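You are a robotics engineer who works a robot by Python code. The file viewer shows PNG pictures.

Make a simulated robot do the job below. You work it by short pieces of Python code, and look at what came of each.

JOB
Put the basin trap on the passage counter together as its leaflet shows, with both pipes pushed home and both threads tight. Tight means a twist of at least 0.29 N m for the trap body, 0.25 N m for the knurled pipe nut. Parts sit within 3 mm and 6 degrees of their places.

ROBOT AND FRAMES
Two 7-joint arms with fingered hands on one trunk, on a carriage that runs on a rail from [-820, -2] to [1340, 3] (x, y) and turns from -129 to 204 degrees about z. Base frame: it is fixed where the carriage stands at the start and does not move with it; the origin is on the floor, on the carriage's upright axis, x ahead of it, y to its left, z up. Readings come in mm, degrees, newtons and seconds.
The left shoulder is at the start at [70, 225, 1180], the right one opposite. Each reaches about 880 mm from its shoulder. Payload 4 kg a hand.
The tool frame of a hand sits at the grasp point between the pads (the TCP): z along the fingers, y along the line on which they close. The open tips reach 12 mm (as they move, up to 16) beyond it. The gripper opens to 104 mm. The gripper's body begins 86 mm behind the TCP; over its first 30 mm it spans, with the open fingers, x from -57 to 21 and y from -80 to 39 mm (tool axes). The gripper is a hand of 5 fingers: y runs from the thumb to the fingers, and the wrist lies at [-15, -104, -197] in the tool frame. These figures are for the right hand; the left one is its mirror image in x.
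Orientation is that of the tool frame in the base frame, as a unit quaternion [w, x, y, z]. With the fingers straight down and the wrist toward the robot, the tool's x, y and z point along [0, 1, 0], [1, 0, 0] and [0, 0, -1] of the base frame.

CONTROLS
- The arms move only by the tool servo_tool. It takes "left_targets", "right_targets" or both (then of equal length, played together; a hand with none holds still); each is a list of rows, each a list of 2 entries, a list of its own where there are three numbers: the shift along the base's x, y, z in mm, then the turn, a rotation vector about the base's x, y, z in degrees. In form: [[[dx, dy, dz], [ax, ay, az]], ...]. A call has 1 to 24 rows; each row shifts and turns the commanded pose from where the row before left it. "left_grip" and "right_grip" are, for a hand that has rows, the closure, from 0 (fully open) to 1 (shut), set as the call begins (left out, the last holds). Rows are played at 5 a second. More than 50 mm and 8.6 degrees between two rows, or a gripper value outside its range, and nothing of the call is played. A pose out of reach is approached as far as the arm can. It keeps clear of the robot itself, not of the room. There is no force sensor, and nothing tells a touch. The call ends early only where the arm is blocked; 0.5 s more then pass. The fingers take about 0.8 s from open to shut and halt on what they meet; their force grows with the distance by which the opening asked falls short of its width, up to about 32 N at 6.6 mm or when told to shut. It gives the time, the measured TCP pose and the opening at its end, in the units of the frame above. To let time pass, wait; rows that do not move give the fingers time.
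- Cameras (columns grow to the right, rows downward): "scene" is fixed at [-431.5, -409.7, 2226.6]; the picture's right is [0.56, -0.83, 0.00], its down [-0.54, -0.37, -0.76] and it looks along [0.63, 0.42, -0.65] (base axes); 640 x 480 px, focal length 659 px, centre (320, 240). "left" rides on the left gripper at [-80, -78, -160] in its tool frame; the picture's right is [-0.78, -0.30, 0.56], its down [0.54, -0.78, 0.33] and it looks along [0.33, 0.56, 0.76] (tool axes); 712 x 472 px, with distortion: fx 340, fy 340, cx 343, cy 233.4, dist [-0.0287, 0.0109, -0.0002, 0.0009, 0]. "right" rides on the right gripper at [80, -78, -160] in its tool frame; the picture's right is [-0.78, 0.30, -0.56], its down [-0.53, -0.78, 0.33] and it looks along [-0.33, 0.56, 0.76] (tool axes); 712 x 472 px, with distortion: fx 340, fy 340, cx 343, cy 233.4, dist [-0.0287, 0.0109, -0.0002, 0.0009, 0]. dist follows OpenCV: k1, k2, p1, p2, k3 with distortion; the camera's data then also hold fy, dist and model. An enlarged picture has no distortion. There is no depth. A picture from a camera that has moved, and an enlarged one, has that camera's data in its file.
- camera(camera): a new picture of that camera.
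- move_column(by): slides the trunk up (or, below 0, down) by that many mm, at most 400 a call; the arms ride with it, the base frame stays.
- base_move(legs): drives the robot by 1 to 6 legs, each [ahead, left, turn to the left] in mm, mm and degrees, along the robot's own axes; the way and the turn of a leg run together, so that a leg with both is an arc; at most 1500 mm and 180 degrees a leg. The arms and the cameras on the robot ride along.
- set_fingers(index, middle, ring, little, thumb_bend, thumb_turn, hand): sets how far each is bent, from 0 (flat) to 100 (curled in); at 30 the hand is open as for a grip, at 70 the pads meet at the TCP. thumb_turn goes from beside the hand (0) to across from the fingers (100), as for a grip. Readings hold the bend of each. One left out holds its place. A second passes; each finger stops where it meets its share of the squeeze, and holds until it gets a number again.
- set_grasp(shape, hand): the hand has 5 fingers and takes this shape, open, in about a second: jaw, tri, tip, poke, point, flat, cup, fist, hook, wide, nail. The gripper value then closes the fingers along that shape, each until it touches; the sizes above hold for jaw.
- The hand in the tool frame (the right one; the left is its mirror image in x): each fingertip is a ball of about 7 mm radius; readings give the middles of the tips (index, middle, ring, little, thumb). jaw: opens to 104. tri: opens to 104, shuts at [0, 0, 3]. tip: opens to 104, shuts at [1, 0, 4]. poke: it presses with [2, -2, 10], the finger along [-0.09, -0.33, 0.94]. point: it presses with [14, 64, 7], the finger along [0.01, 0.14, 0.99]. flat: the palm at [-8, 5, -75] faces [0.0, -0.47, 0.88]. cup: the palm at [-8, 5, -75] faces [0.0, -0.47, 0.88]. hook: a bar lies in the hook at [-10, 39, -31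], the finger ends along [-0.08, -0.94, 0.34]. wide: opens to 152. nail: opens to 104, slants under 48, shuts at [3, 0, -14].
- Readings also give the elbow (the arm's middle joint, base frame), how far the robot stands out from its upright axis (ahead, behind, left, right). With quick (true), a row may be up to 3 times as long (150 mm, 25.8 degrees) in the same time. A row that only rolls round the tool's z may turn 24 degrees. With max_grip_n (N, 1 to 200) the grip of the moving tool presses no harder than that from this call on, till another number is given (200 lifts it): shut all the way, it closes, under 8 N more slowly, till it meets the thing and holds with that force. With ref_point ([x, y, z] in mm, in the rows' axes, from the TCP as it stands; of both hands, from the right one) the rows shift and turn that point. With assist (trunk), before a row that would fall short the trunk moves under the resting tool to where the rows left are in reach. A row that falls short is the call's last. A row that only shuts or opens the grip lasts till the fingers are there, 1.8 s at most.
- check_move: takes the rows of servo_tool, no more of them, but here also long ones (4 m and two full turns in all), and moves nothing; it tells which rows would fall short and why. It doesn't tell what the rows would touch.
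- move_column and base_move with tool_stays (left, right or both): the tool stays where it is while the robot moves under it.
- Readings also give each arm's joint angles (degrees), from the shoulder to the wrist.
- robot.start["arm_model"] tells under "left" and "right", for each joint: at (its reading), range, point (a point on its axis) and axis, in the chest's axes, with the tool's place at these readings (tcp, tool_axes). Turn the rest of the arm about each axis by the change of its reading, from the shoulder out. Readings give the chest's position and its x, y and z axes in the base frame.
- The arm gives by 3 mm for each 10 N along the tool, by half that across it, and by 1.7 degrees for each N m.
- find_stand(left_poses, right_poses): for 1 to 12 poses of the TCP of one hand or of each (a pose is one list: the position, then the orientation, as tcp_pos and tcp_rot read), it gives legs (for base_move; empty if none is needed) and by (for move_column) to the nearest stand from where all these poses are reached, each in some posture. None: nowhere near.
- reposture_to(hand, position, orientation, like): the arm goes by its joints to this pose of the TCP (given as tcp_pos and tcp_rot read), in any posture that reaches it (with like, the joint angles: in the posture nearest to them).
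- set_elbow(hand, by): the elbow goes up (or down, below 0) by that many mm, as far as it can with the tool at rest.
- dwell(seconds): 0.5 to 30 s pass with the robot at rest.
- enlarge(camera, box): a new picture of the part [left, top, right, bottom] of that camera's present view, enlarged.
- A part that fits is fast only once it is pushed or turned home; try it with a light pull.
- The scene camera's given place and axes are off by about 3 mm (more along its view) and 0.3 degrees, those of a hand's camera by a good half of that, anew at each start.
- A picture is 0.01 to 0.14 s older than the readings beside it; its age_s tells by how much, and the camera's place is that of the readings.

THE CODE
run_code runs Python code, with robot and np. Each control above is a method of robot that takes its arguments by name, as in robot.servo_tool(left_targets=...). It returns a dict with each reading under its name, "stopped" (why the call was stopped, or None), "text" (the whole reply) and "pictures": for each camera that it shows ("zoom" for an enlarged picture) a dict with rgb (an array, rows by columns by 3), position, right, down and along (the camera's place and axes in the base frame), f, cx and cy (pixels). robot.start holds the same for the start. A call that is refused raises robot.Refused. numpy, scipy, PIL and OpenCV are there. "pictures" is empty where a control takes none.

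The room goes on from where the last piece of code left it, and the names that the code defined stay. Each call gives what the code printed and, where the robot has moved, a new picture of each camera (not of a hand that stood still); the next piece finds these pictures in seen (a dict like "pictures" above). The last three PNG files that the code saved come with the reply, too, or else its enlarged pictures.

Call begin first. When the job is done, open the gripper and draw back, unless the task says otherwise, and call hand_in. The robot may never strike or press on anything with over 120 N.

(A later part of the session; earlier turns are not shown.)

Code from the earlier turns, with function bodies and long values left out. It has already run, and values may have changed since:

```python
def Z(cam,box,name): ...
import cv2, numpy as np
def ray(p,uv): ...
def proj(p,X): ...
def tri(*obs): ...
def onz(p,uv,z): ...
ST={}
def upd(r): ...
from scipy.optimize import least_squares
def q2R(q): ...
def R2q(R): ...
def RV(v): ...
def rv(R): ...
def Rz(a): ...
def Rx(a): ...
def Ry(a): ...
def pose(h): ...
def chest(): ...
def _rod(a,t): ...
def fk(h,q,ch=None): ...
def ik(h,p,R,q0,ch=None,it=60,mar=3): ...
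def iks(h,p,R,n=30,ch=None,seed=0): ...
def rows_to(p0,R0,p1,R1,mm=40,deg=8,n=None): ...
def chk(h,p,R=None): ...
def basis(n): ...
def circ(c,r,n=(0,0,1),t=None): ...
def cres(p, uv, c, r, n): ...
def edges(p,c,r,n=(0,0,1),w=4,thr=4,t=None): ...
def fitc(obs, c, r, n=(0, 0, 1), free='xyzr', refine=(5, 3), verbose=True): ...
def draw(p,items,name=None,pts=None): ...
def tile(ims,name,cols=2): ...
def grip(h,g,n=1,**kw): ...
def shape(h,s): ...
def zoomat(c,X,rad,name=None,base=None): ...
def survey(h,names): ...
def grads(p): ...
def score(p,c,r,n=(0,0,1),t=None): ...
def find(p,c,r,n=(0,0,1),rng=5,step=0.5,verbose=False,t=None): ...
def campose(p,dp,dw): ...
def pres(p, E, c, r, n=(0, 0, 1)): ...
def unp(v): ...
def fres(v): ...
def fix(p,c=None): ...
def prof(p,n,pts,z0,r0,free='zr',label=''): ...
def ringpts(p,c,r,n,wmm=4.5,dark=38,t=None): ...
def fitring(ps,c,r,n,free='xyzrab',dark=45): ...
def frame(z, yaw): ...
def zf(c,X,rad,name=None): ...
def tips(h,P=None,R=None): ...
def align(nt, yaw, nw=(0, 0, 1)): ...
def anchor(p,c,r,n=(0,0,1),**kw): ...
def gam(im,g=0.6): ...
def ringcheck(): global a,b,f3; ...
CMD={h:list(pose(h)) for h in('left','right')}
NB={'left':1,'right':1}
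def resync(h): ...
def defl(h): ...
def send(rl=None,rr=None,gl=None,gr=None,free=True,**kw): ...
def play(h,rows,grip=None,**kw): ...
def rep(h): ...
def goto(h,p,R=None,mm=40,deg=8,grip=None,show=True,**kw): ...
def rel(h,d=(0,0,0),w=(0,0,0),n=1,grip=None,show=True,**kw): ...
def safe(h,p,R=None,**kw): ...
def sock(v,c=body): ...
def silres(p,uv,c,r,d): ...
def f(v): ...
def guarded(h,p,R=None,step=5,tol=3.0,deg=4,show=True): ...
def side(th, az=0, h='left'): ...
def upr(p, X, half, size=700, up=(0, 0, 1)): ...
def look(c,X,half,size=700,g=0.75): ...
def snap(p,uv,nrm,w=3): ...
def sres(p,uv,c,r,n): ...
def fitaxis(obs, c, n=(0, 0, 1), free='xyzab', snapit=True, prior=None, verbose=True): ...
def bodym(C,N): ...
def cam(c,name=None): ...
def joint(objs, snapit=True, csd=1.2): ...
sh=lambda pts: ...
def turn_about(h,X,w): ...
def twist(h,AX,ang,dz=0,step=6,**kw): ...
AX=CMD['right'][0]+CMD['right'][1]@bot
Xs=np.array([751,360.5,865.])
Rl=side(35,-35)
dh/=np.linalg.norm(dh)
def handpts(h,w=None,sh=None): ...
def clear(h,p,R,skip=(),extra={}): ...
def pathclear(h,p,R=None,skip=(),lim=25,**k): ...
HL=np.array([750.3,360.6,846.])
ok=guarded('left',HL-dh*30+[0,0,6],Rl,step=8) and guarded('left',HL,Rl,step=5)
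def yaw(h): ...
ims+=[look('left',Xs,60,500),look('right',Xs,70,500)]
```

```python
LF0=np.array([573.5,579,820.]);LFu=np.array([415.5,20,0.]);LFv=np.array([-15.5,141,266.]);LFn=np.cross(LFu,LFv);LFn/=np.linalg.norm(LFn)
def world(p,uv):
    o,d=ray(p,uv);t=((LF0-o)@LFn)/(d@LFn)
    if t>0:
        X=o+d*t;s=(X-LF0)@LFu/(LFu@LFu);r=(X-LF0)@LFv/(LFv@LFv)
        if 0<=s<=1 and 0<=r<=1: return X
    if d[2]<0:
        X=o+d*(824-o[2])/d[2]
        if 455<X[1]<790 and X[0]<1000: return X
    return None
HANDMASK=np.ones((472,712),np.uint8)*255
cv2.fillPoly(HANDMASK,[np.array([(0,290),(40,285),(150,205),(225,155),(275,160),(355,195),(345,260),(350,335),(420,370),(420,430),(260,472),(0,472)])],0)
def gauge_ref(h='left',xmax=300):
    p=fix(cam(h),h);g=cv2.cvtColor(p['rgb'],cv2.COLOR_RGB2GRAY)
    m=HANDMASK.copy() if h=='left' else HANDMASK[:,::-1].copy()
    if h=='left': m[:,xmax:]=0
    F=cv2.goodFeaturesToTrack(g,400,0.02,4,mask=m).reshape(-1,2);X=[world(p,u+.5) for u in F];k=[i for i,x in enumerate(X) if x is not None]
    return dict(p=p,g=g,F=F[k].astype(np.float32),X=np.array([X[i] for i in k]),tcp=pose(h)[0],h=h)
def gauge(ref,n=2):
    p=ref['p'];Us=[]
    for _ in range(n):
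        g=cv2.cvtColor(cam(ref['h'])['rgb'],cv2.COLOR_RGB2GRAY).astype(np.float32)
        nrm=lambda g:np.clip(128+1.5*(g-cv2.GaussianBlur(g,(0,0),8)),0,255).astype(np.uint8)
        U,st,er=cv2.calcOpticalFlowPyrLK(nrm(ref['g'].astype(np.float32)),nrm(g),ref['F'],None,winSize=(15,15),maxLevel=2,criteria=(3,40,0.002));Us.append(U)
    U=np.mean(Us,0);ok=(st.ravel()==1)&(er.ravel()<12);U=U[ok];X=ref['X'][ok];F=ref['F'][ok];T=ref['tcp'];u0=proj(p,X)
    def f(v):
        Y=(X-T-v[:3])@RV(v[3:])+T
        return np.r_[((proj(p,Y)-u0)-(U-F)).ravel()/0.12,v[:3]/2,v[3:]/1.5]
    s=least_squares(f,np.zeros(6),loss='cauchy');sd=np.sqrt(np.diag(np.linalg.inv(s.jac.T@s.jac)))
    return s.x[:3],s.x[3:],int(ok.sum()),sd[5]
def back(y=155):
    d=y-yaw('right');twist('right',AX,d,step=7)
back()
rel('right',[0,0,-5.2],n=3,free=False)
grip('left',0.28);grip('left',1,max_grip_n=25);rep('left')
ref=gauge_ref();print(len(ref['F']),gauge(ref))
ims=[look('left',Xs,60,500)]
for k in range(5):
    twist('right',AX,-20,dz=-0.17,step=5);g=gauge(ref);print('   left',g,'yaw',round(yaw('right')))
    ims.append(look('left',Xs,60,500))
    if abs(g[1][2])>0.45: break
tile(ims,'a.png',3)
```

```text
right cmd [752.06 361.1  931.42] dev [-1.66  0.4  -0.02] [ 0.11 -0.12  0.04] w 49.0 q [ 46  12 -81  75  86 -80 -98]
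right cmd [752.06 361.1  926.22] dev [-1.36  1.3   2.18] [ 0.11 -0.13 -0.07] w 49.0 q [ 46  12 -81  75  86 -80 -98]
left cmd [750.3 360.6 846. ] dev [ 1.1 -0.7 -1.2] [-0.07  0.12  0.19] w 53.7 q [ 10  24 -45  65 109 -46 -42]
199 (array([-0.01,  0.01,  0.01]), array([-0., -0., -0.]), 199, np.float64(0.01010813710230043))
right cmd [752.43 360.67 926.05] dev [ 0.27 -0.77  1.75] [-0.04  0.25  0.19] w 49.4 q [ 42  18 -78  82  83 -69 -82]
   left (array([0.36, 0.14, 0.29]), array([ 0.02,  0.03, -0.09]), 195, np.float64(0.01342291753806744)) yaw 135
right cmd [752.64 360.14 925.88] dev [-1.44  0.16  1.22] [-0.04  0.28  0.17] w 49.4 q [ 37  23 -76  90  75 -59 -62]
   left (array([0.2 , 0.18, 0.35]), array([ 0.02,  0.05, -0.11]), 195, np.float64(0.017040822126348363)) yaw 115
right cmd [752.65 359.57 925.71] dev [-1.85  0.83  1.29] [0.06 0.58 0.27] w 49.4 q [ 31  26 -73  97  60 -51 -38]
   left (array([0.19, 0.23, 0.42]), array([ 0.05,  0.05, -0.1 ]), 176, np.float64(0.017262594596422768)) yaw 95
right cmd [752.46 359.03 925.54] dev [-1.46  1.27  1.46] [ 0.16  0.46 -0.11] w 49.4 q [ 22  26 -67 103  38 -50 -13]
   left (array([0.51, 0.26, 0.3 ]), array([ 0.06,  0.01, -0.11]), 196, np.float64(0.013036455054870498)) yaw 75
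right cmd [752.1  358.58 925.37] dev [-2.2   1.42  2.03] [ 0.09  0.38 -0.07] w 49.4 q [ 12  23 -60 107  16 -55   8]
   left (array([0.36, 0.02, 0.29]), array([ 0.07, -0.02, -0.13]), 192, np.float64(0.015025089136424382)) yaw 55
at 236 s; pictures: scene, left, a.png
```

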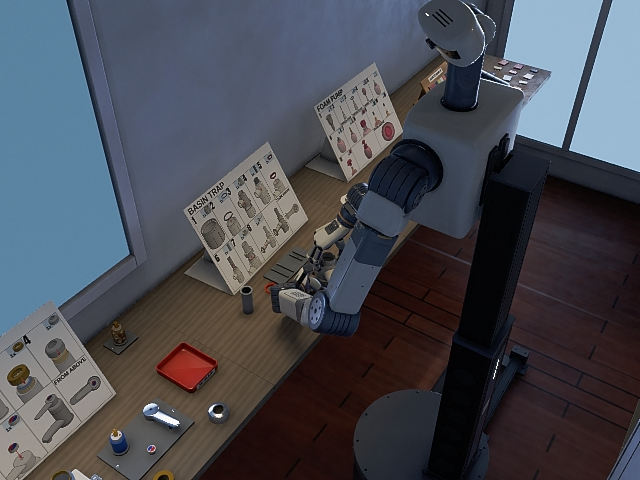

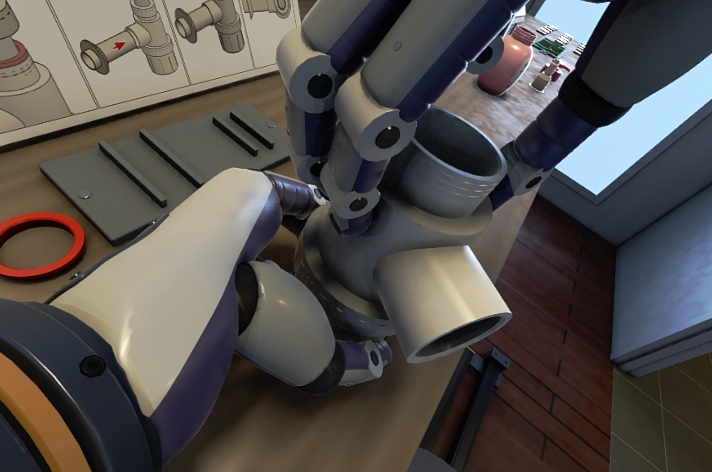

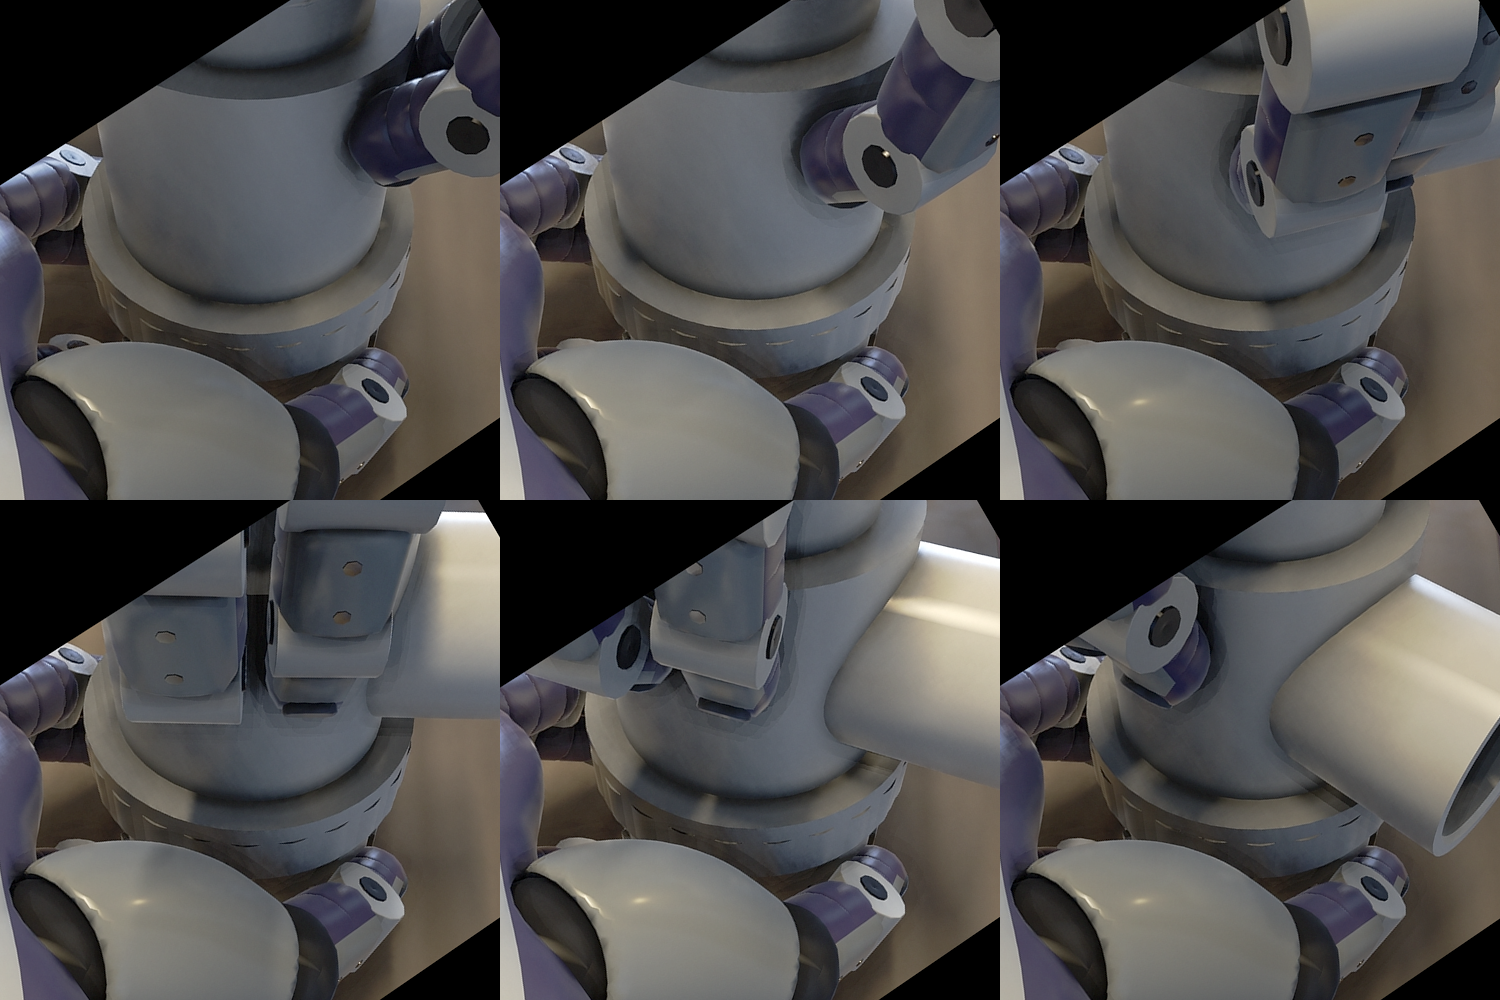

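```python
def twq(h,AX,ang,dz=0):
    n=max(1,int(np.ceil(abs(ang)/4.01)));p,R=CMD[h];rows=[];A=np.array([AX[0],AX[1],0.])
    for i in range(n):
        q=A+Rz(ang/n)@(p-A)+[0,0,dz/n];rows.append([(q-p).tolist(),[0,0,ang/n]]);p=q
    play(h,rows,free=False)
def stroke(thr=0.24,end=60,step=8):
    global ref
    grip('left',0.15)
    rel('right',[0,0,5],n=2,free=False,show=False)
    back(156)
    rel('right',[0,0,-5],n=3,free=False,show=False)
    grip('left',0.28);grip('left',1,max_grip_n=25)
    ref=gauge_ref();log=[]
    while yaw('right')>end+1:
        twq('right',AX,-step,dz=-step*3/360);g=gauge(ref,1);d,w=defl('right');log.append((round(yaw('right')),round(g[1][2],2).item(),round(d[2],1).item()))
        if abs(g[1][2])>thr or np.linalg.norm(d)>5: print(log);print('RISE',g,d,w);return True
    print(log,'cmd z',CMD['right'][0][2],'wl',ST['left_grip_width']);return False
grip('right',1,max_grip_n=12)
ims=[]
for c in range(3):
    done=stroke();ims.append(look('left',Xs,60,500));ims.append(look('right',Xs,70,500))
    if done:break
tile(ims,'a.png',2)
```

```text
right cmd [752.03 361.12 930.37] dev [-1.93  1.08  0.23] [-0.14  0.28 -0.12] w 49.3 q [ 47  12 -82  75  88 -80 -99]
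[(148, -0.06, 2.2), (140, -0.09, 1.5), (132, -0.07, 1.4), (124, -0.08, 1.5), (116, -0.09, 1.7), (108, -0.09, 1.7), (100, -0.11, 3.2), (92, -0.09, 3.2), (84, -0.08, 3.5), (76, -0.07, 3.5), (68, -0.07, 3.1), (60, -0.09, 0.6)] cmd z 924.5667718584567 wl 51.7
right cmd [752.03 361.12 929.57] dev [-1.63  0.28  2.13] [ 0.04  0.01 -0.01] w 49.2 q [ 48  12 -84  75  89 -78 -99]
[(148, -0.18, 2.8), (140, -0.19, 3.0), (132, -0.22, 1.7), (124, -0.23, 1.8), (116, -0.2, 1.9), (108, -0.22, 2.3), (100, -0.21, 2.3), (92, -0.16, 3.3), (84, -0.2, 2.1), (76, -0.21, 2.2), (68, -0.19, 2.2), (60, -0.25, 2.6)]
RISE (array([ 0.02, -0.12,  0.7 ]), array([-0.05,  0.04, -0.25]), 183, np.float64(0.017268936117009262)) [-1.8   1.32  2.63] [0.03 0.19 0.01]
at 275 s; pictures: scene, right, a.png
```

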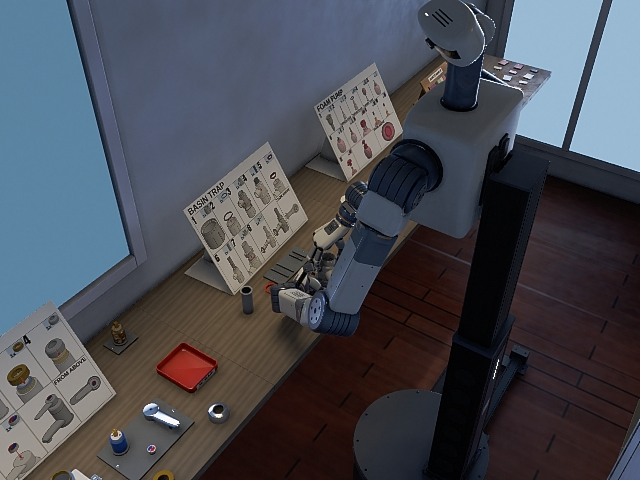

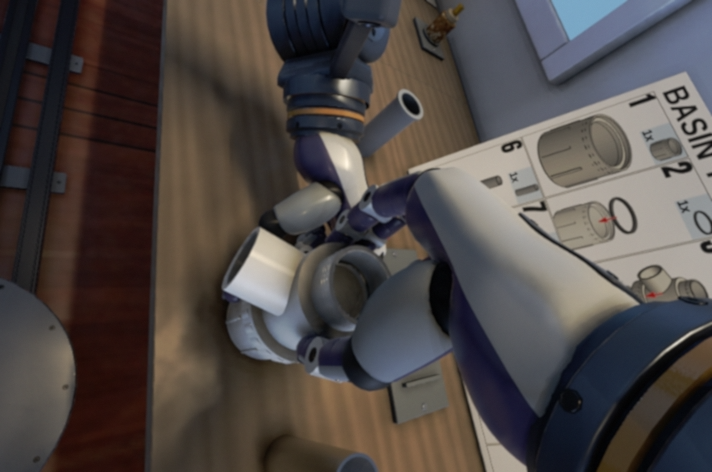

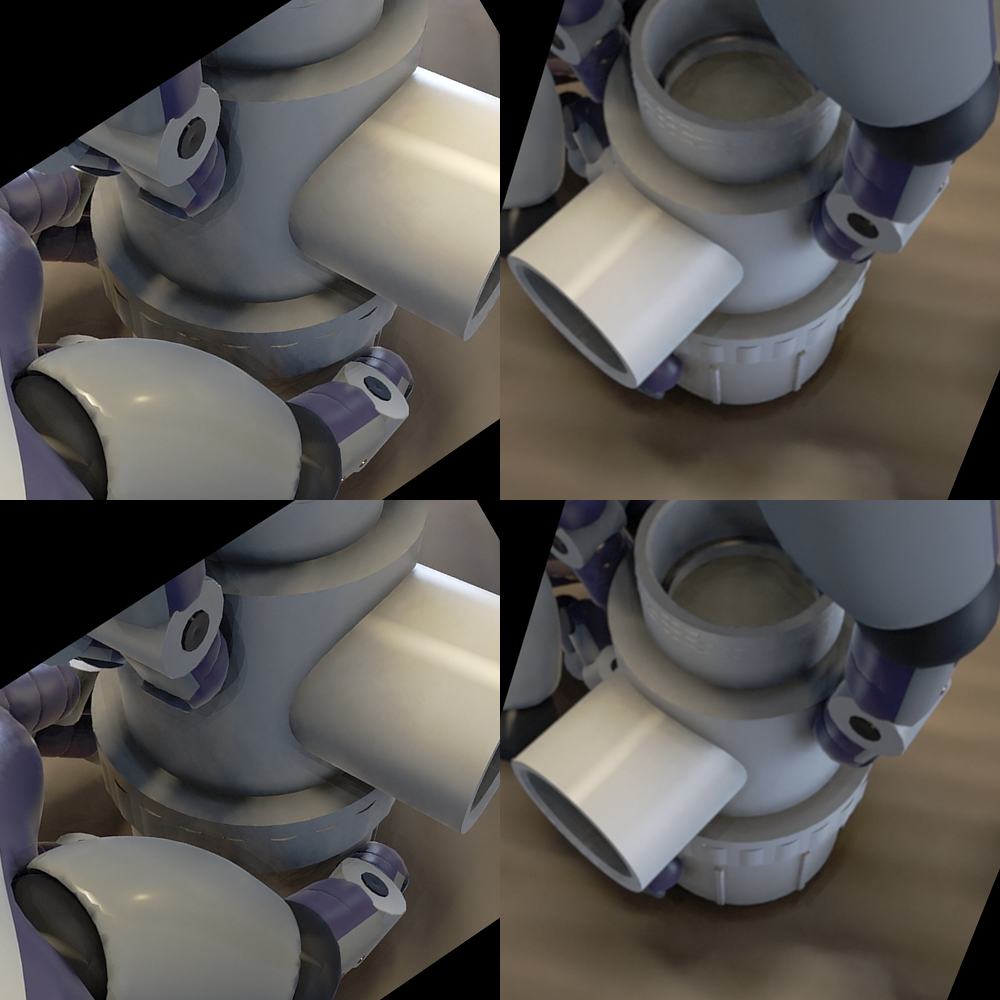

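```python
def stroke(thr=0.3,end=60,step=8,pitch=2.6):
    global ref
    grip('left',0.15)
    rel('right',[0,0,5],n=2,free=False,show=False)
    back(156)
    rel('right',[0,0,-5],n=3,free=False,show=False)
    grip('left',0.28);ref=gauge_ref()
    grip('left',1,max_grip_n=25);g=gauge(ref,1);log=[('0',round(g[1][2],2).item())]
    while yaw('right')>end+1:
        twq('right',AX,-step,dz=-step*pitch/360);g=gauge(ref,1);d,w=defl('right');log.append((round(yaw('right')),round(g[1][2],2).item(),round(d[2],1).item(),round(w[2],2).item()))
        if abs(g[1][2])>thr or np.linalg.norm(d)>5: print(log);print('RISE',g,d,w);return True
    print(log,'cmd z',CMD['right'][0][2],'wl',ST['left_grip_width']);return False
rel('right',[0,0,0.8],free=False)
ims=[]
for c in range(3):
    done=stroke();ims.append(look('left',Xs,60,500));ims.append(look('right',Xs,70,500))
    if done:break
tile(ims,'a.png',2)
```

```text
right cmd [752.2  358.68 924.57] dev [-1.7   1.22  1.83] [0.03 0.19 0.16] w 48.7 q [ 18  26 -67 106  21 -52   8]
right cmd [752.03 361.12 929.57] dev [-0.53  1.58  2.23] [-0.16  0.17  0.24] w 49.1 q [ 49  12 -86  75  91 -78 -99]
[('0', 0.13), (148, -0.16, 2.7, 0.21), (140, -0.13, 3.0, 0.13), (132, -0.19, 2.9, 0.1), (124, -0.21, 3.0, 0.06), (116, -0.17, 2.8, -0.16), (108, -0.23, 3.4, 0.24), (100, -0.42, 3.4, 0.31)]
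RISE (array([ 0.93, -0.62,  0.48]), array([ 0.13,  0.  , -0.42]), 203, np.float64(0.016679657188566205)) [-1.46  0.59  3.44] [-0.1   0.53  0.31]
at 289 s; pictures: scene, right, a.png
```

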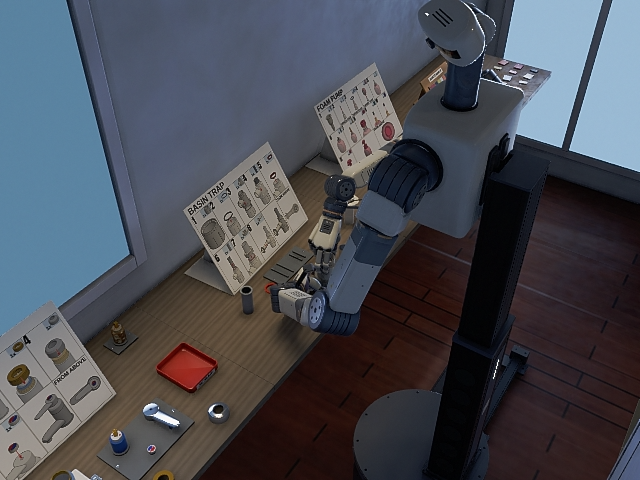

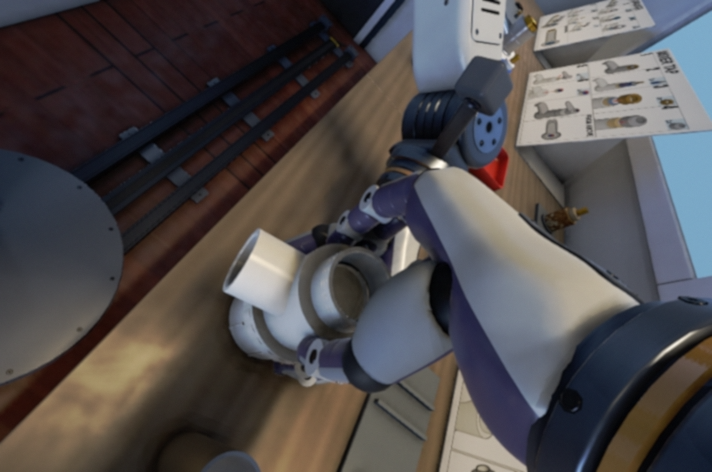

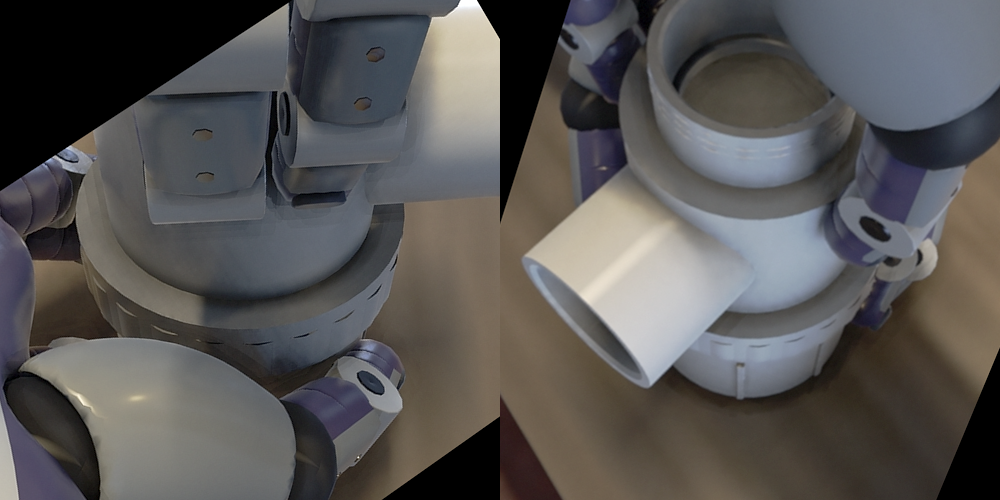

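```python
grip('right',1,max_grip_n=20)
print(gauge(ref))
ims=[look('left',Xs,60,500),look('right',Xs,70,500)]
for k in range(8):
    twq('right',AX,-2);g=gauge(ref,2);d,w=defl('right');print(round(yaw('right')),g[0],g[1],'Nm %.2f'%(-g[1][2]/1.7),d,w,defl('left')[1])
    if abs(g[1][2])>0.8: break
ims+=[look('left',Xs,60,500),look('right',Xs,70,500)]
tile(ims,'a.png',2)
```

```text
(array([ 0.73, -0.42,  0.57]), array([ 0.1 , -0.01, -0.35]), 213, np.float64(0.015632067451749405))
98 [ 0.29 -0.41  0.11] [ 0.08 -0.   -0.38] Nm 0.22 [0.44 0.15 3.04] [-0.    0.31  0.03] [-0.04  0.05 -0.19]
96 [ 0.33 -0.56  0.1 ] [ 0.06  0.03 -0.39] Nm 0.23 [0.45 0.1  2.94] [-0.09  0.4   0.33] [-0.1   0.18 -0.25]
94 [ 0.8  -0.6   0.41] [ 0.08  0.01 -0.33] Nm 0.19 [-1.04  0.26  4.04] [-0.01  0.34  0.3 ] [-0.04  0.05 -0.19]
92 [ 0.91 -0.42  0.56] [ 0.02  0.05 -0.35] Nm 0.21 [-1.03  0.22  4.24] [-0.25  0.11  0.11] [-0.1   0.18 -0.25]
90 [ 0.6  -0.57  0.27] [ 0.06  0.05 -0.39] Nm 0.23 [-1.12  0.57  3.74] [-0.34  0.53  0.17] [-0.1   0.18 -0.25]
88 [ 0.42 -0.91  0.13] [ 0.11  0.02 -0.43] Nm 0.25 [-1.3  -0.37  1.74] [0.07 0.46 0.22] [-0.04  0.05 -0.19]
86 [ 0.57 -0.52  0.24] [ 0.1   0.01 -0.45] Nm 0.27 [-1.19 -0.32  1.64] [-0.09  0.64  0.36] [-0.04  0.05 -0.19]
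84 [ 0.79 -0.38  0.13] [ 0.09  0.04 -0.46] Nm 0.27 [-0.87  0.04  1.74] [0.23 0.48 0.25] [-0.1   0.18 -0.25]
at 295 s; pictures: scene, right, a.png
```

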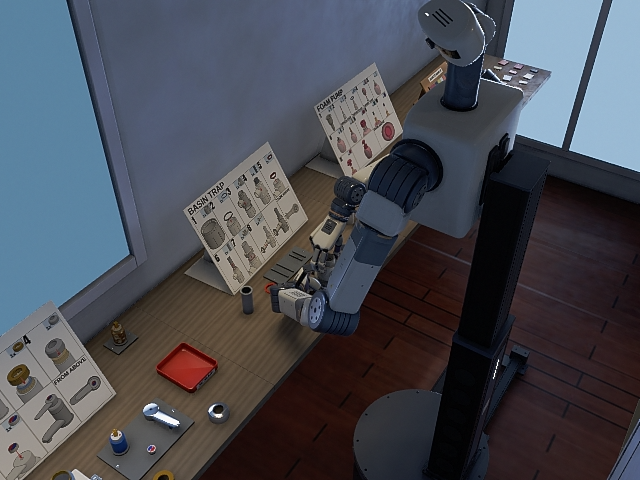

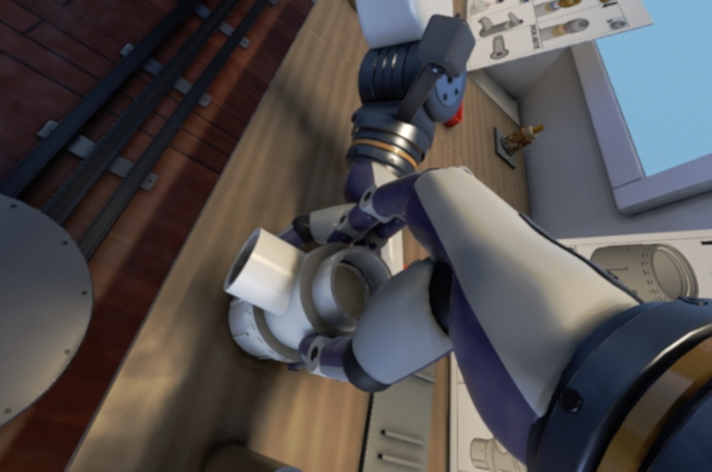

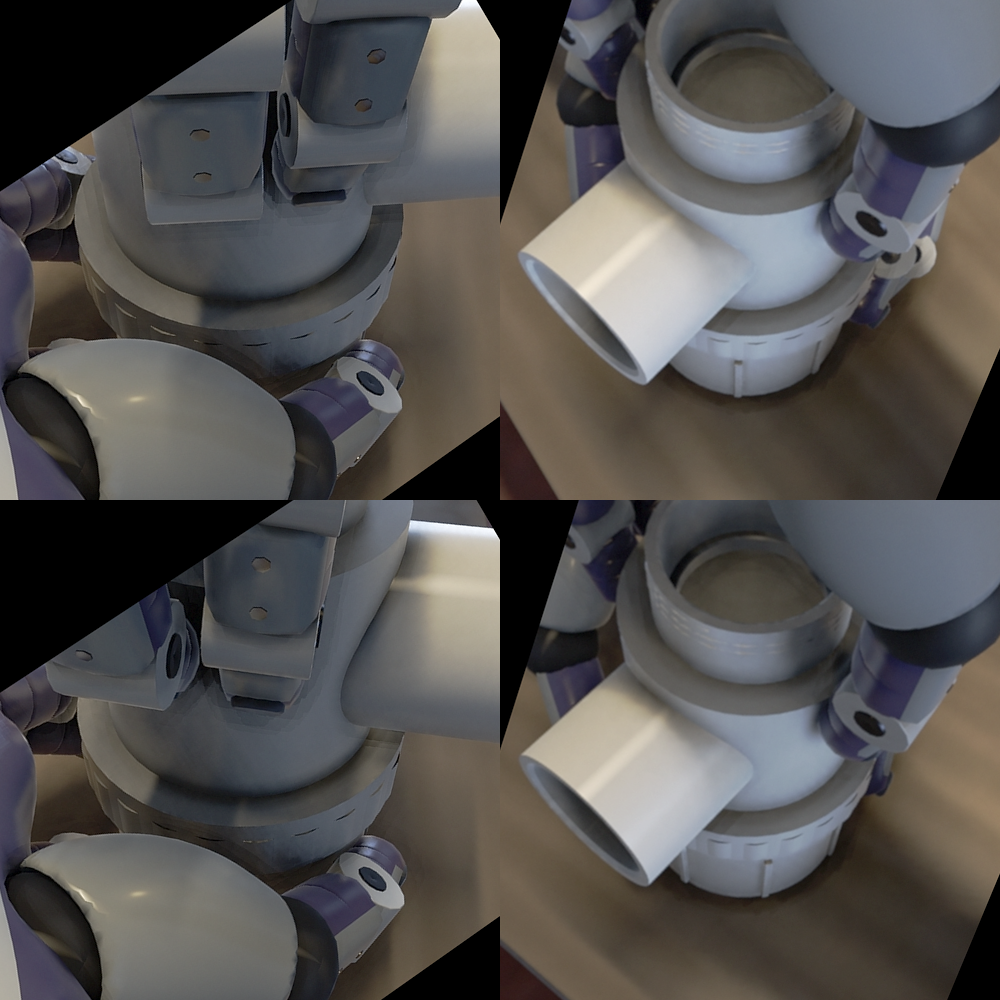

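```python
def tighten(step=3,thr=0.8,end=60,dz=0):
    while yaw('right')>end+1:
        twq('right',AX,-step,dz);g=gauge(ref,2);d,w=defl('right');print(round(yaw('right')),g[0],g[1],'Nm %.2f'%(-g[1][2]/1.7),d,w,defl('left')[1])
        if abs(g[1][2])>thr or np.linalg.norm(d)>6: return True
    return False
ims=[look('left',Xs,60,500),look('right',Xs,70,500)]
print(tighten())
ims+=[look('left',Xs,60,500),look('right',Xs,70,500)]
tile(ims,'a.png',2)
```

```text
81 [ 0.87 -0.48  0.17] [ 0.04  0.06 -0.46] Nm 0.27 [-0.94  0.32  1.64] [0.24 0.5  0.08] [-0.1   0.18 -0.25]
78 [ 0.96 -0.42  0.37] [ 0.05  0.01 -0.47] Nm 0.27 [-1.5   0.5   2.34] [-0.24  0.56  0.31] [-0.1   0.18 -0.25]
75 [ 0.63 -0.55  0.27] [ 0.07  0.02 -0.41] Nm 0.24 [-0.36  0.27  2.74] [-0.02  0.32 -0.11] [-0.1   0.18 -0.25]
72 [ 0.84 -0.7   0.4 ] [ 0.12 -0.   -0.39] Nm 0.23 [-0.42  0.65  2.94] [0.07 0.41 0.03] [-0.04  0.05 -0.19]
69 [ 0.73 -0.58  0.12] [ 0.03  0.03 -0.38] Nm 0.23 [-0.37  0.42  2.64] [ 0.14  0.76 -0.09] [-0.1   0.18 -0.25]
66 [ 0.84 -0.49 -0.01] [ 0.02  0.01 -0.44] Nm 0.26 [0.28 0.49 2.74] [ 0.28  0.58 -0.07] [-0.1   0.18 -0.25]
63 [ 1.05 -0.75  0.22] [ 0.04  0.02 -0.49] Nm 0.29 [-1.46 -0.35  3.24] [0.16 0.38 0.09] [-0.02  0.1  -0.48]
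60 [ 1.16 -0.88  0.28] [-0.01  0.08 -0.42] Nm 0.25 [-1.7  -0.28  2.84] [0.41 0.67 0.27] [ 0.14  0.1  -0.25]
False
at 300 s; pictures: scene, right, a.png
```

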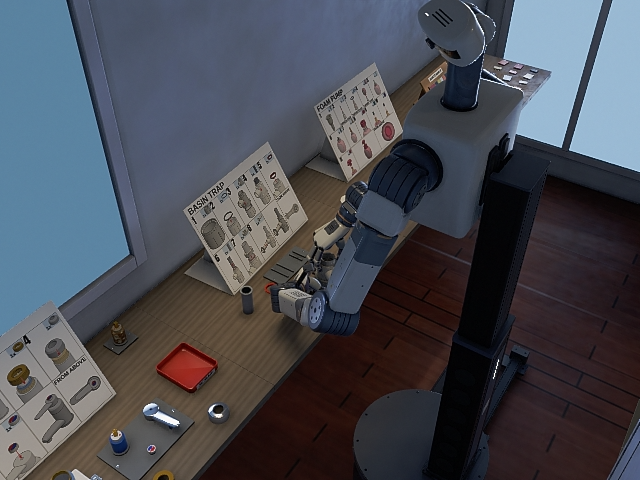

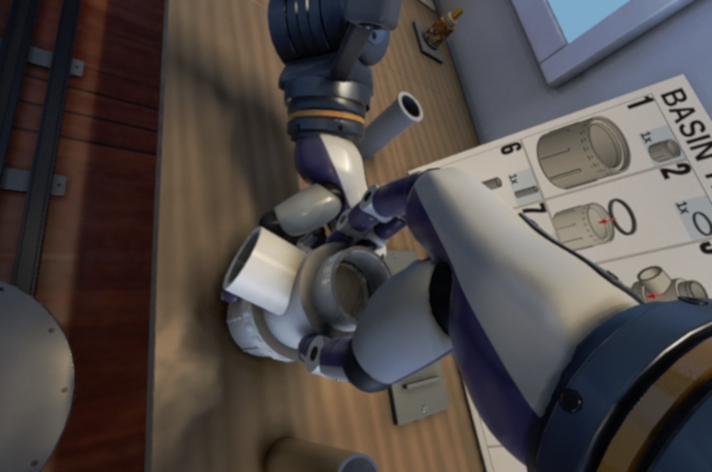

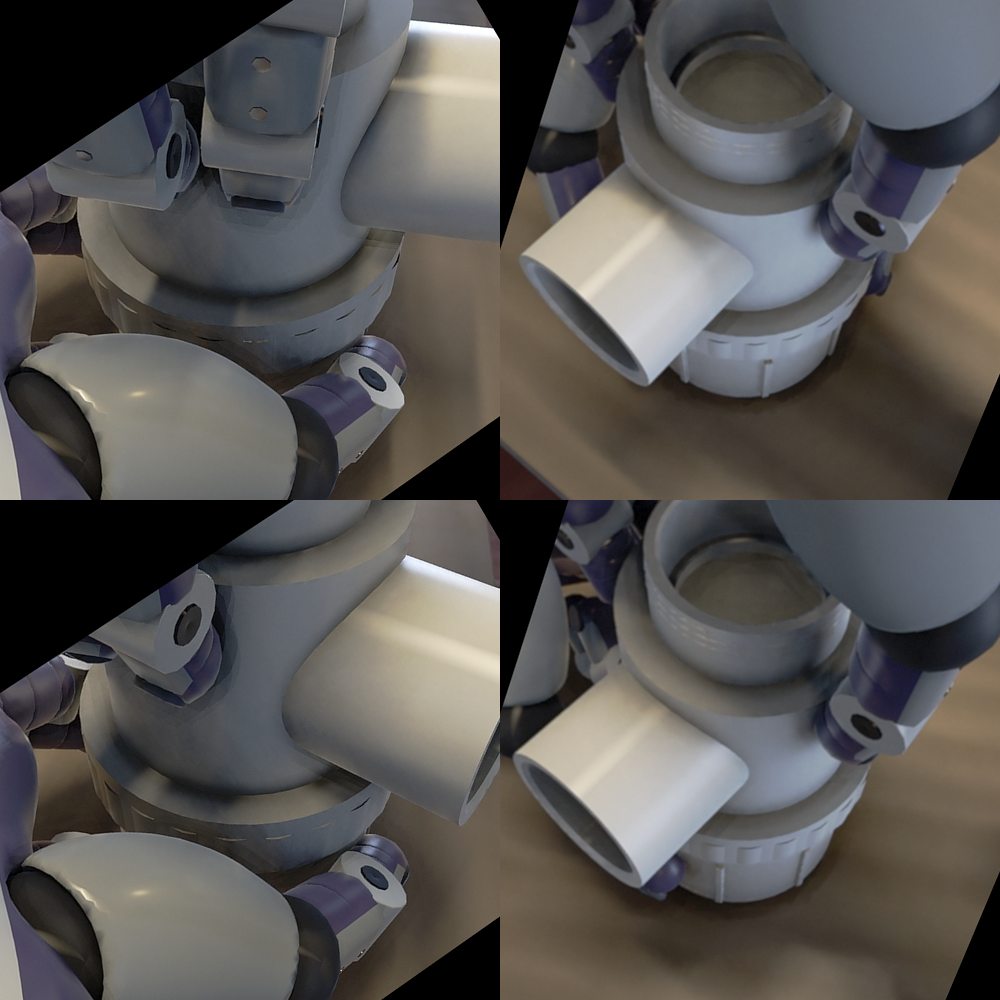

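```python
grip('left',0.1)
rel('right',[0,0,8],n=3,free=False)
ims=[look('right',Xs+[0,0,-10],50,500),look('left',Xs+[0,0,-5],45,500)]
back(108);ims+=[look('right',Xs+[0,0,-10],50,500)]
back(156);ims+=[look('right',Xs+[0,0,-10],50,500),look('left',Xs+[0,0,-5],45,500)]
tile(ims,'a.png',3)
```

```text
right cmd [752.2  358.68 932.16] dev [0.8  1.22 2.24] [0.19 0.15 0.01] w 46.6 q [ 20  26 -68 107  21 -53  10]
right cmd [752.66 359.94 932.16] dev [-0.46 -0.04  3.54] [ 0.14  0.03 -0.18] w 46.3 q [ 42  26 -83  94  73 -51 -50]
right cmd [752.03 361.12 932.16] dev [-0.43 -0.52  3.64] [ 0.21 -0.26 -0.01] w 46.9 q [ 51  12 -88  76  92 -76 -98]
at 307 s; pictures: scene, right, left, a.png
```

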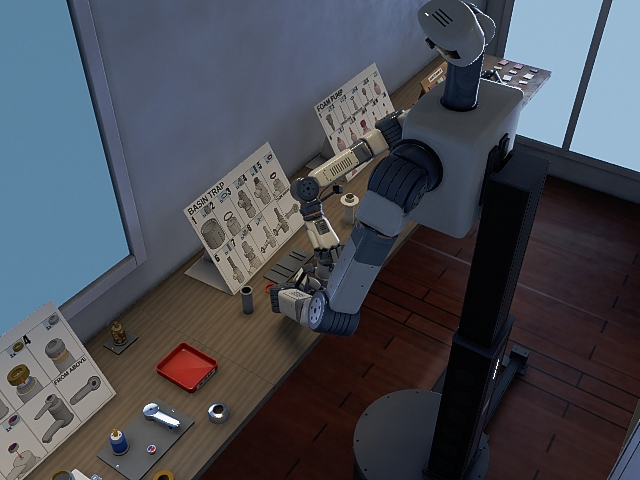

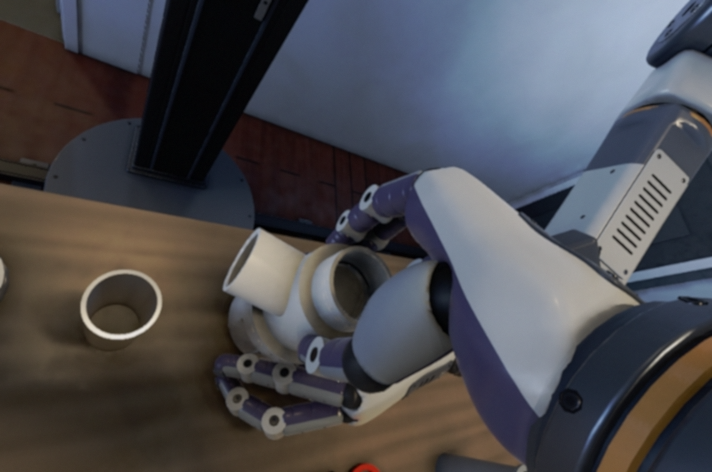

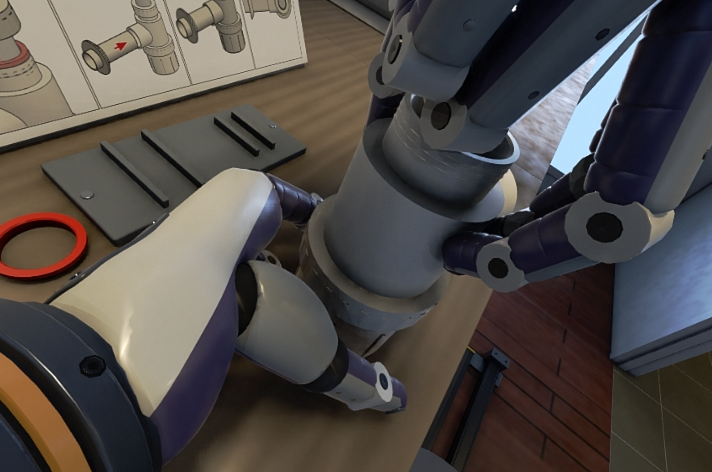

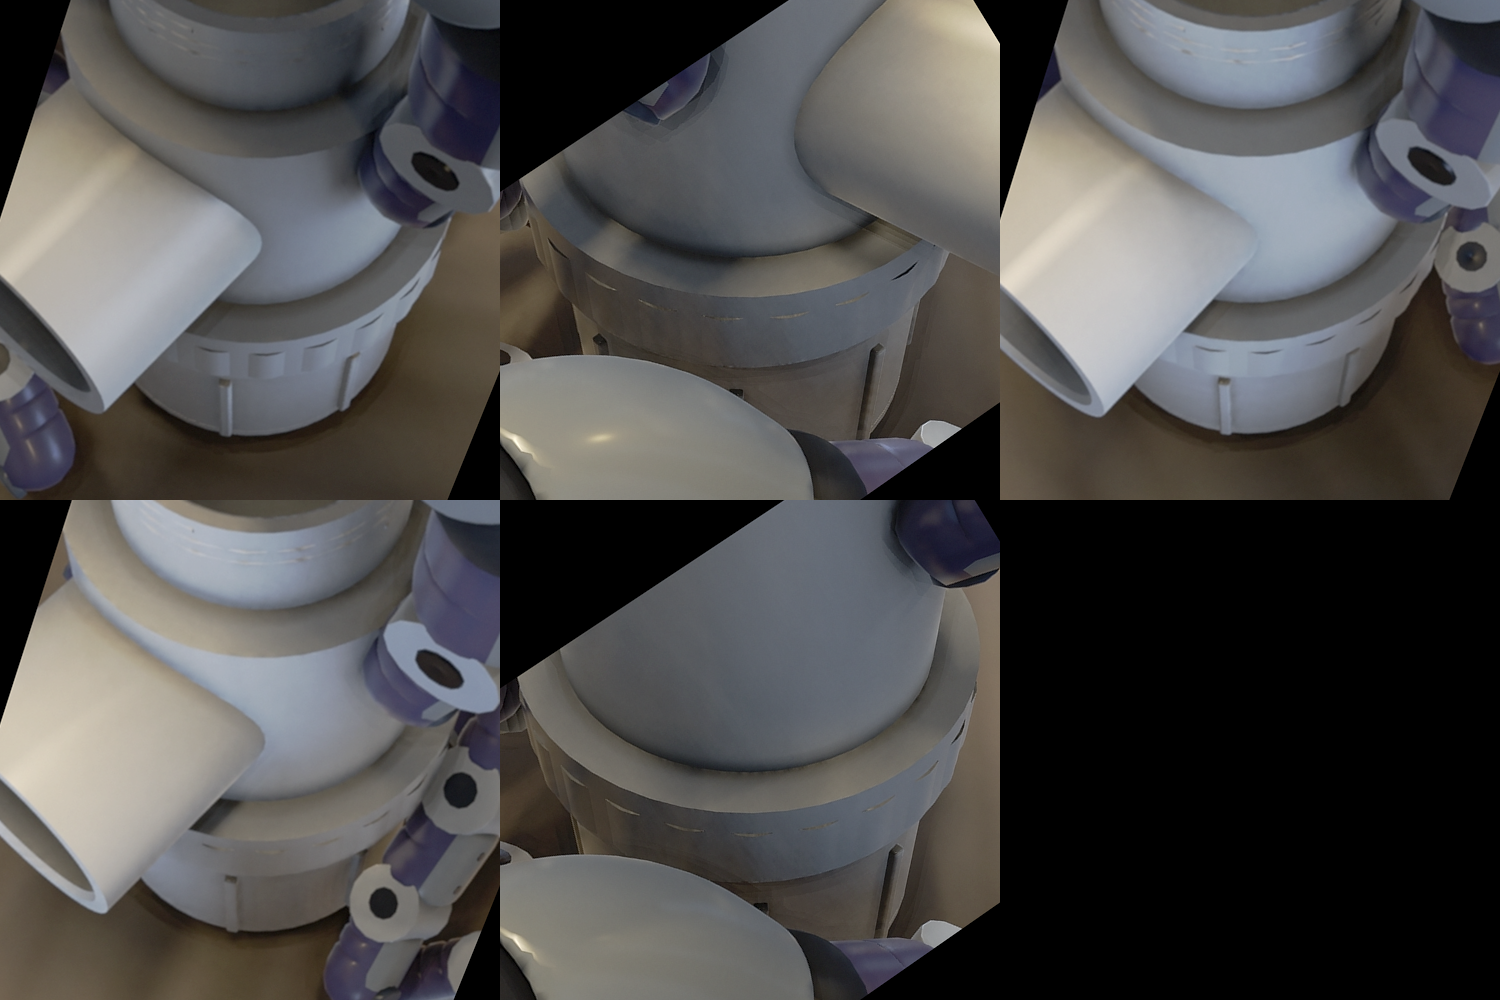

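```python
def hitcyl(p,uv,c,r):
    o,d=ray(p,uv);oc=(o-c)[:2];A=d[:2]@d[:2];B=2*oc@d[:2];Cq=oc@oc-r*r;t=(-B-np.sqrt(max(0,B*B-4*A*Cq)))/(2*A);return o+d*t
a=look('left',Xs+[0,0,0],55);b=look('right',Xs+[0,0,25],80)
P,R=pose('right')
tile([a,b],'a.png')
print(P,ST['chest position'],ST['trunk travel left (down, up)'])
```

```text
[751.6 360.6 935.8] [784.9, 2.0, 1439.9] [-935.0, 5.0]
at 307 s; pictures: a.png
```

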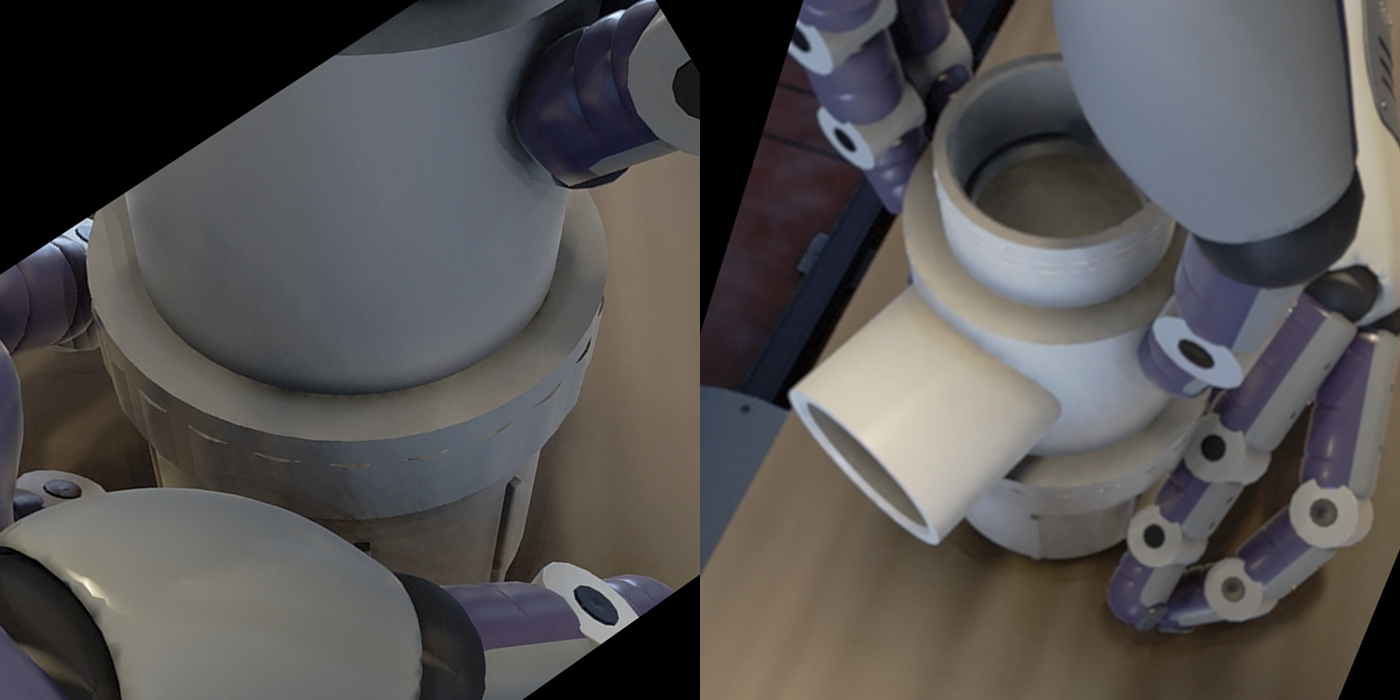

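```python
bo=dict(c=np.array([750.5,360.5,875]),n=(0,0,1),sd=(5,5,2),obs=[(a,'c',0,35.8,[(150,445),(250,505),(360,519),(460,500),(540,445)]),(a,'c',16,35.8,[(88,270),(150,372),(350,441),(540,378),(607,260)]),(a,'c',65.7,28.8,[(350,55),(450,44)]),(a,'s',40,28.8,[(130,200),(137,250),(563,210),(557,255)]),
   (b,'c',83,21.45,sh([(934,150),(970,222),(1050,249),(1110,238),(975,75),(1030,55)])),(b,'c',65.7,28.8,sh([(904,220),(945,305),(1050,346),(1120,333)])),(b,'c',0,35.8,sh([(1010,508),(1060,516),(1130,497)]))])
(B0,BNw),=joint([bo])
print('collar bottom',B0,'rib tops',hitcyl(a,(362,543),B0,32.3)[2],hitcyl(a,(513,478),B0,33)[2],'foot',hitcyl(b,(360,560),B0,32)[2],hitcyl(b,(300,547),B0,32)[2])
print('in hand',R.T@(B0+83*BNw-P),R.T@BNw)
```

```text
obj 0 [749.29 361.43 875.86] tilt [ 0.53 -0.32] [1.8, 2.8, 1.0, 1.1, 1.3, 1.7, 0.7]
shifts [-0.1  0.6  0.9  0.2 -0.7 -1.1]
collar bottom [749.29 361.43 875.86] rib tops 863.0327739655177 863.8752482405291 foot 831.8480974565264 831.7854371265123
in hand [ -1.84   0.35 -23.03] [-0.  0. -1.]
at 307 s; pictures: none, as the robot has not moved
```

```python
CMD['right'][0]=CMD['right'][0]+np.array([-0.4,-0.2,3.3]);NB['right']=3
goto('right',CMD['right'][0]+[0.8,-0.7,-6.5],mm=3)
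AX=CMD['right'][0]+CMD['right'][1]@np.array([-1.84,0.35,0]);print(AX)
grip('left',0.28);ref=gauge_ref()
grip('left',1,max_grip_n=25);print(gauge(ref),ST['left_grip_width'])
ims=[look('left',Xs,60,500),look('right',Xs,70,500)]
print(tighten(step=4,dz=-0.03))
ims+=[look('left',Xs,60,500),look('right',Xs,70,500)]
tile(ims,'a.png',2)
```

```text
right cmd [752.65 360.37 928.6 ] dev [ 0.65  0.43 -1.1 ] [ 0.09 -0.09 -0.09] w 46.9 q [ 50  12 -88  75  92 -76 -99]
[750.83 360.8  928.63]
(array([ 0.03,  0.15, -0.  ]), array([0.01, 0.02, 0.04]), 209, np.float64(0.01141136265479825)) 62.9
152 [ 0.57 -0.35 -0.19] [-0.06  0.09 -0.09] Nm 0.05 [ 0.98  0.16 -0.77] [ 0.2  -0.01  0.38] [ 0.17  0.2  -0.26]
148 [ 0.41 -0.11 -0.07] [-0.09  0.16 -0.12] Nm 0.07 [ 0.73  0.68 -0.54] [-0.21  0.33 -0.01] [-0.07  0.28 -0.27]
144 [0.61 0.04 0.07] [-0.03  0.11 -0.12] Nm 0.07 [ 0.58 -0.5   0.29] [-0.01  0.27  0.14] [-0.    0.15 -0.2 ]
140 [ 0.41 -0.17 -0.14] [-0.    0.11 -0.16] Nm 0.09 [ 0.24 -0.88  0.12] [-0.14  0.32  0.05] [ 0.14  0.27 -0.14]
136 [ 0.48 -0.13 -0.19] [-0.01  0.08 -0.12] Nm 0.07 [-1.69  1.63 -1.55] [-0.16  0.33  0.14] [ 0.14  0.27 -0.14]
132 [ 0.39 -0.23 -0.21] [-0.    0.1  -0.17] Nm 0.10 [0.48 0.24 0.68] [-0.22  0.24  0.24] [ 0.04  0.3  -0.19]
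128 [ 0.71 -0.32  0.15] [ 0.13  0.03 -0.16] Nm 0.09 [0.66 0.14 1.21] [-0.3   0.42  0.34] [ 0.1  -0.04 -0.26]
124 [ 0.46 -0.28  0.11] [ 0.1  -0.03 -0.17] Nm 0.10 [0.25 0.73 0.94] [-0.31  0.44  0.09] [ 0.19 -0.07 -0.21]
120 [ 0.56 -0.29  0.38] [ 0.14 -0.07 -0.15] Nm 0.09 [-0.95  0.22  1.37] [-0.27  0.57  0.04] [ 0.19 -0.07 -0.21]
116 [ 0.48 -0.18  0.34] [ 0.09 -0.   -0.16] Nm 0.10 [-1.05  0.31  1.3 ] [-0.05  0.73  0.03] [ 0.1  -0.04 -0.26]
112 [ 0.41 -0.22  0.36] [ 0.06 -0.02 -0.14] Nm 0.08 [-1.24  0.58  1.23] [-0.21  0.72  0.31] [ 0.1  -0.04 -0.26]
108 [ 0.79 -0.09 -0.07] [ 0.04  0.02 -0.19] Nm 0.11 [ 0.07  0.35 -0.64] [-0.57  0.45 -0.14] [ 0.1  -0.04 -0.26]
104 [ 0.54 -0.19  0.09] [ 0.08  0.01 -0.19] Nm 0.11 [-0.21  0.31 -0.41] [-0.2   0.78  0.26] [ 0.1  -0.04 -0.26]
100 [ 0.8  -0.06  0.29] [ 0.03  0.01 -0.14] Nm 0.08 [-0.49  1.36  0.32] [-0.18  0.65  0.02] [ 0.1  -0.04 -0.26]
96 [0.55 0.18 0.15] [-0.02  0.06 -0.11] Nm 0.07 [-0.57  0.9   0.45] [-0.17  0.68  0.2 ] [-0.05  0.   -0.22]
92 [ 0.99 -0.24  0.55] [ 0.05 -0.01 -0.15] Nm 0.09 [-0.34 -0.07 -0.12] [-0.24  0.47  0.14] [ 0.1  -0.04 -0.26]
88 [ 1.   -0.37  0.31] [-0.01  0.03 -0.15] Nm 0.09 [-0.21 -0.04  0.01] [-0.16  0.59 -0.07] [-0.   -0.01 -0.31]
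84 [0.8  0.03 0.16] [-0.04  0.04 -0.19] Nm 0.11 [0.22 1.37 0.34] [-0.07  0.54  0.04] [-0.   -0.01 -0.31]
80 [ 0.59 -0.69 -0.07] [ 0.06 -0.02 -0.23] Nm 0.13 [0.35 1.08 0.17] [-0.05  0.73 -0.03] [ 0.1  -0.04 -0.26]
76 [ 0.75 -0.8  -0.14] [ 0.    0.01 -0.18] Nm 0.11 [0.48 0.57 0.7 ] [0.11 0.58 0.55] [-0.   -0.01 -0.31]
72 [ 0.72 -0.67  0.16] [-0.03 -0.   -0.19] Nm 0.11 [0.31 0.46 1.13] [0.29 0.58 0.31] [-0.   -0.01 -0.31]
68 [ 0.47 -0.92  0.14] [-0.01  0.04 -0.22] Nm 0.13 [-1.56  0.74  0.06] [-0.11  0.6   0.28] [-0.   -0.01 -0.31]
64 [ 0.96 -0.38  0.24] [-0.14  0.1  -0.21] Nm 0.12 [-1.63  0.91 -0.11] [-0.03  0.54  0.21] [-0.2   0.21 -0.3 ]
60 [ 0.87 -0.55  0.34] [-0.14  0.1  -0.24] Nm 0.14 [-1.21  0.27  0.22] [0.15 0.53 0.04] [-0.2   0.21 -0.3 ]
False
at 326 s; pictures: scene, right, left, a.png
```

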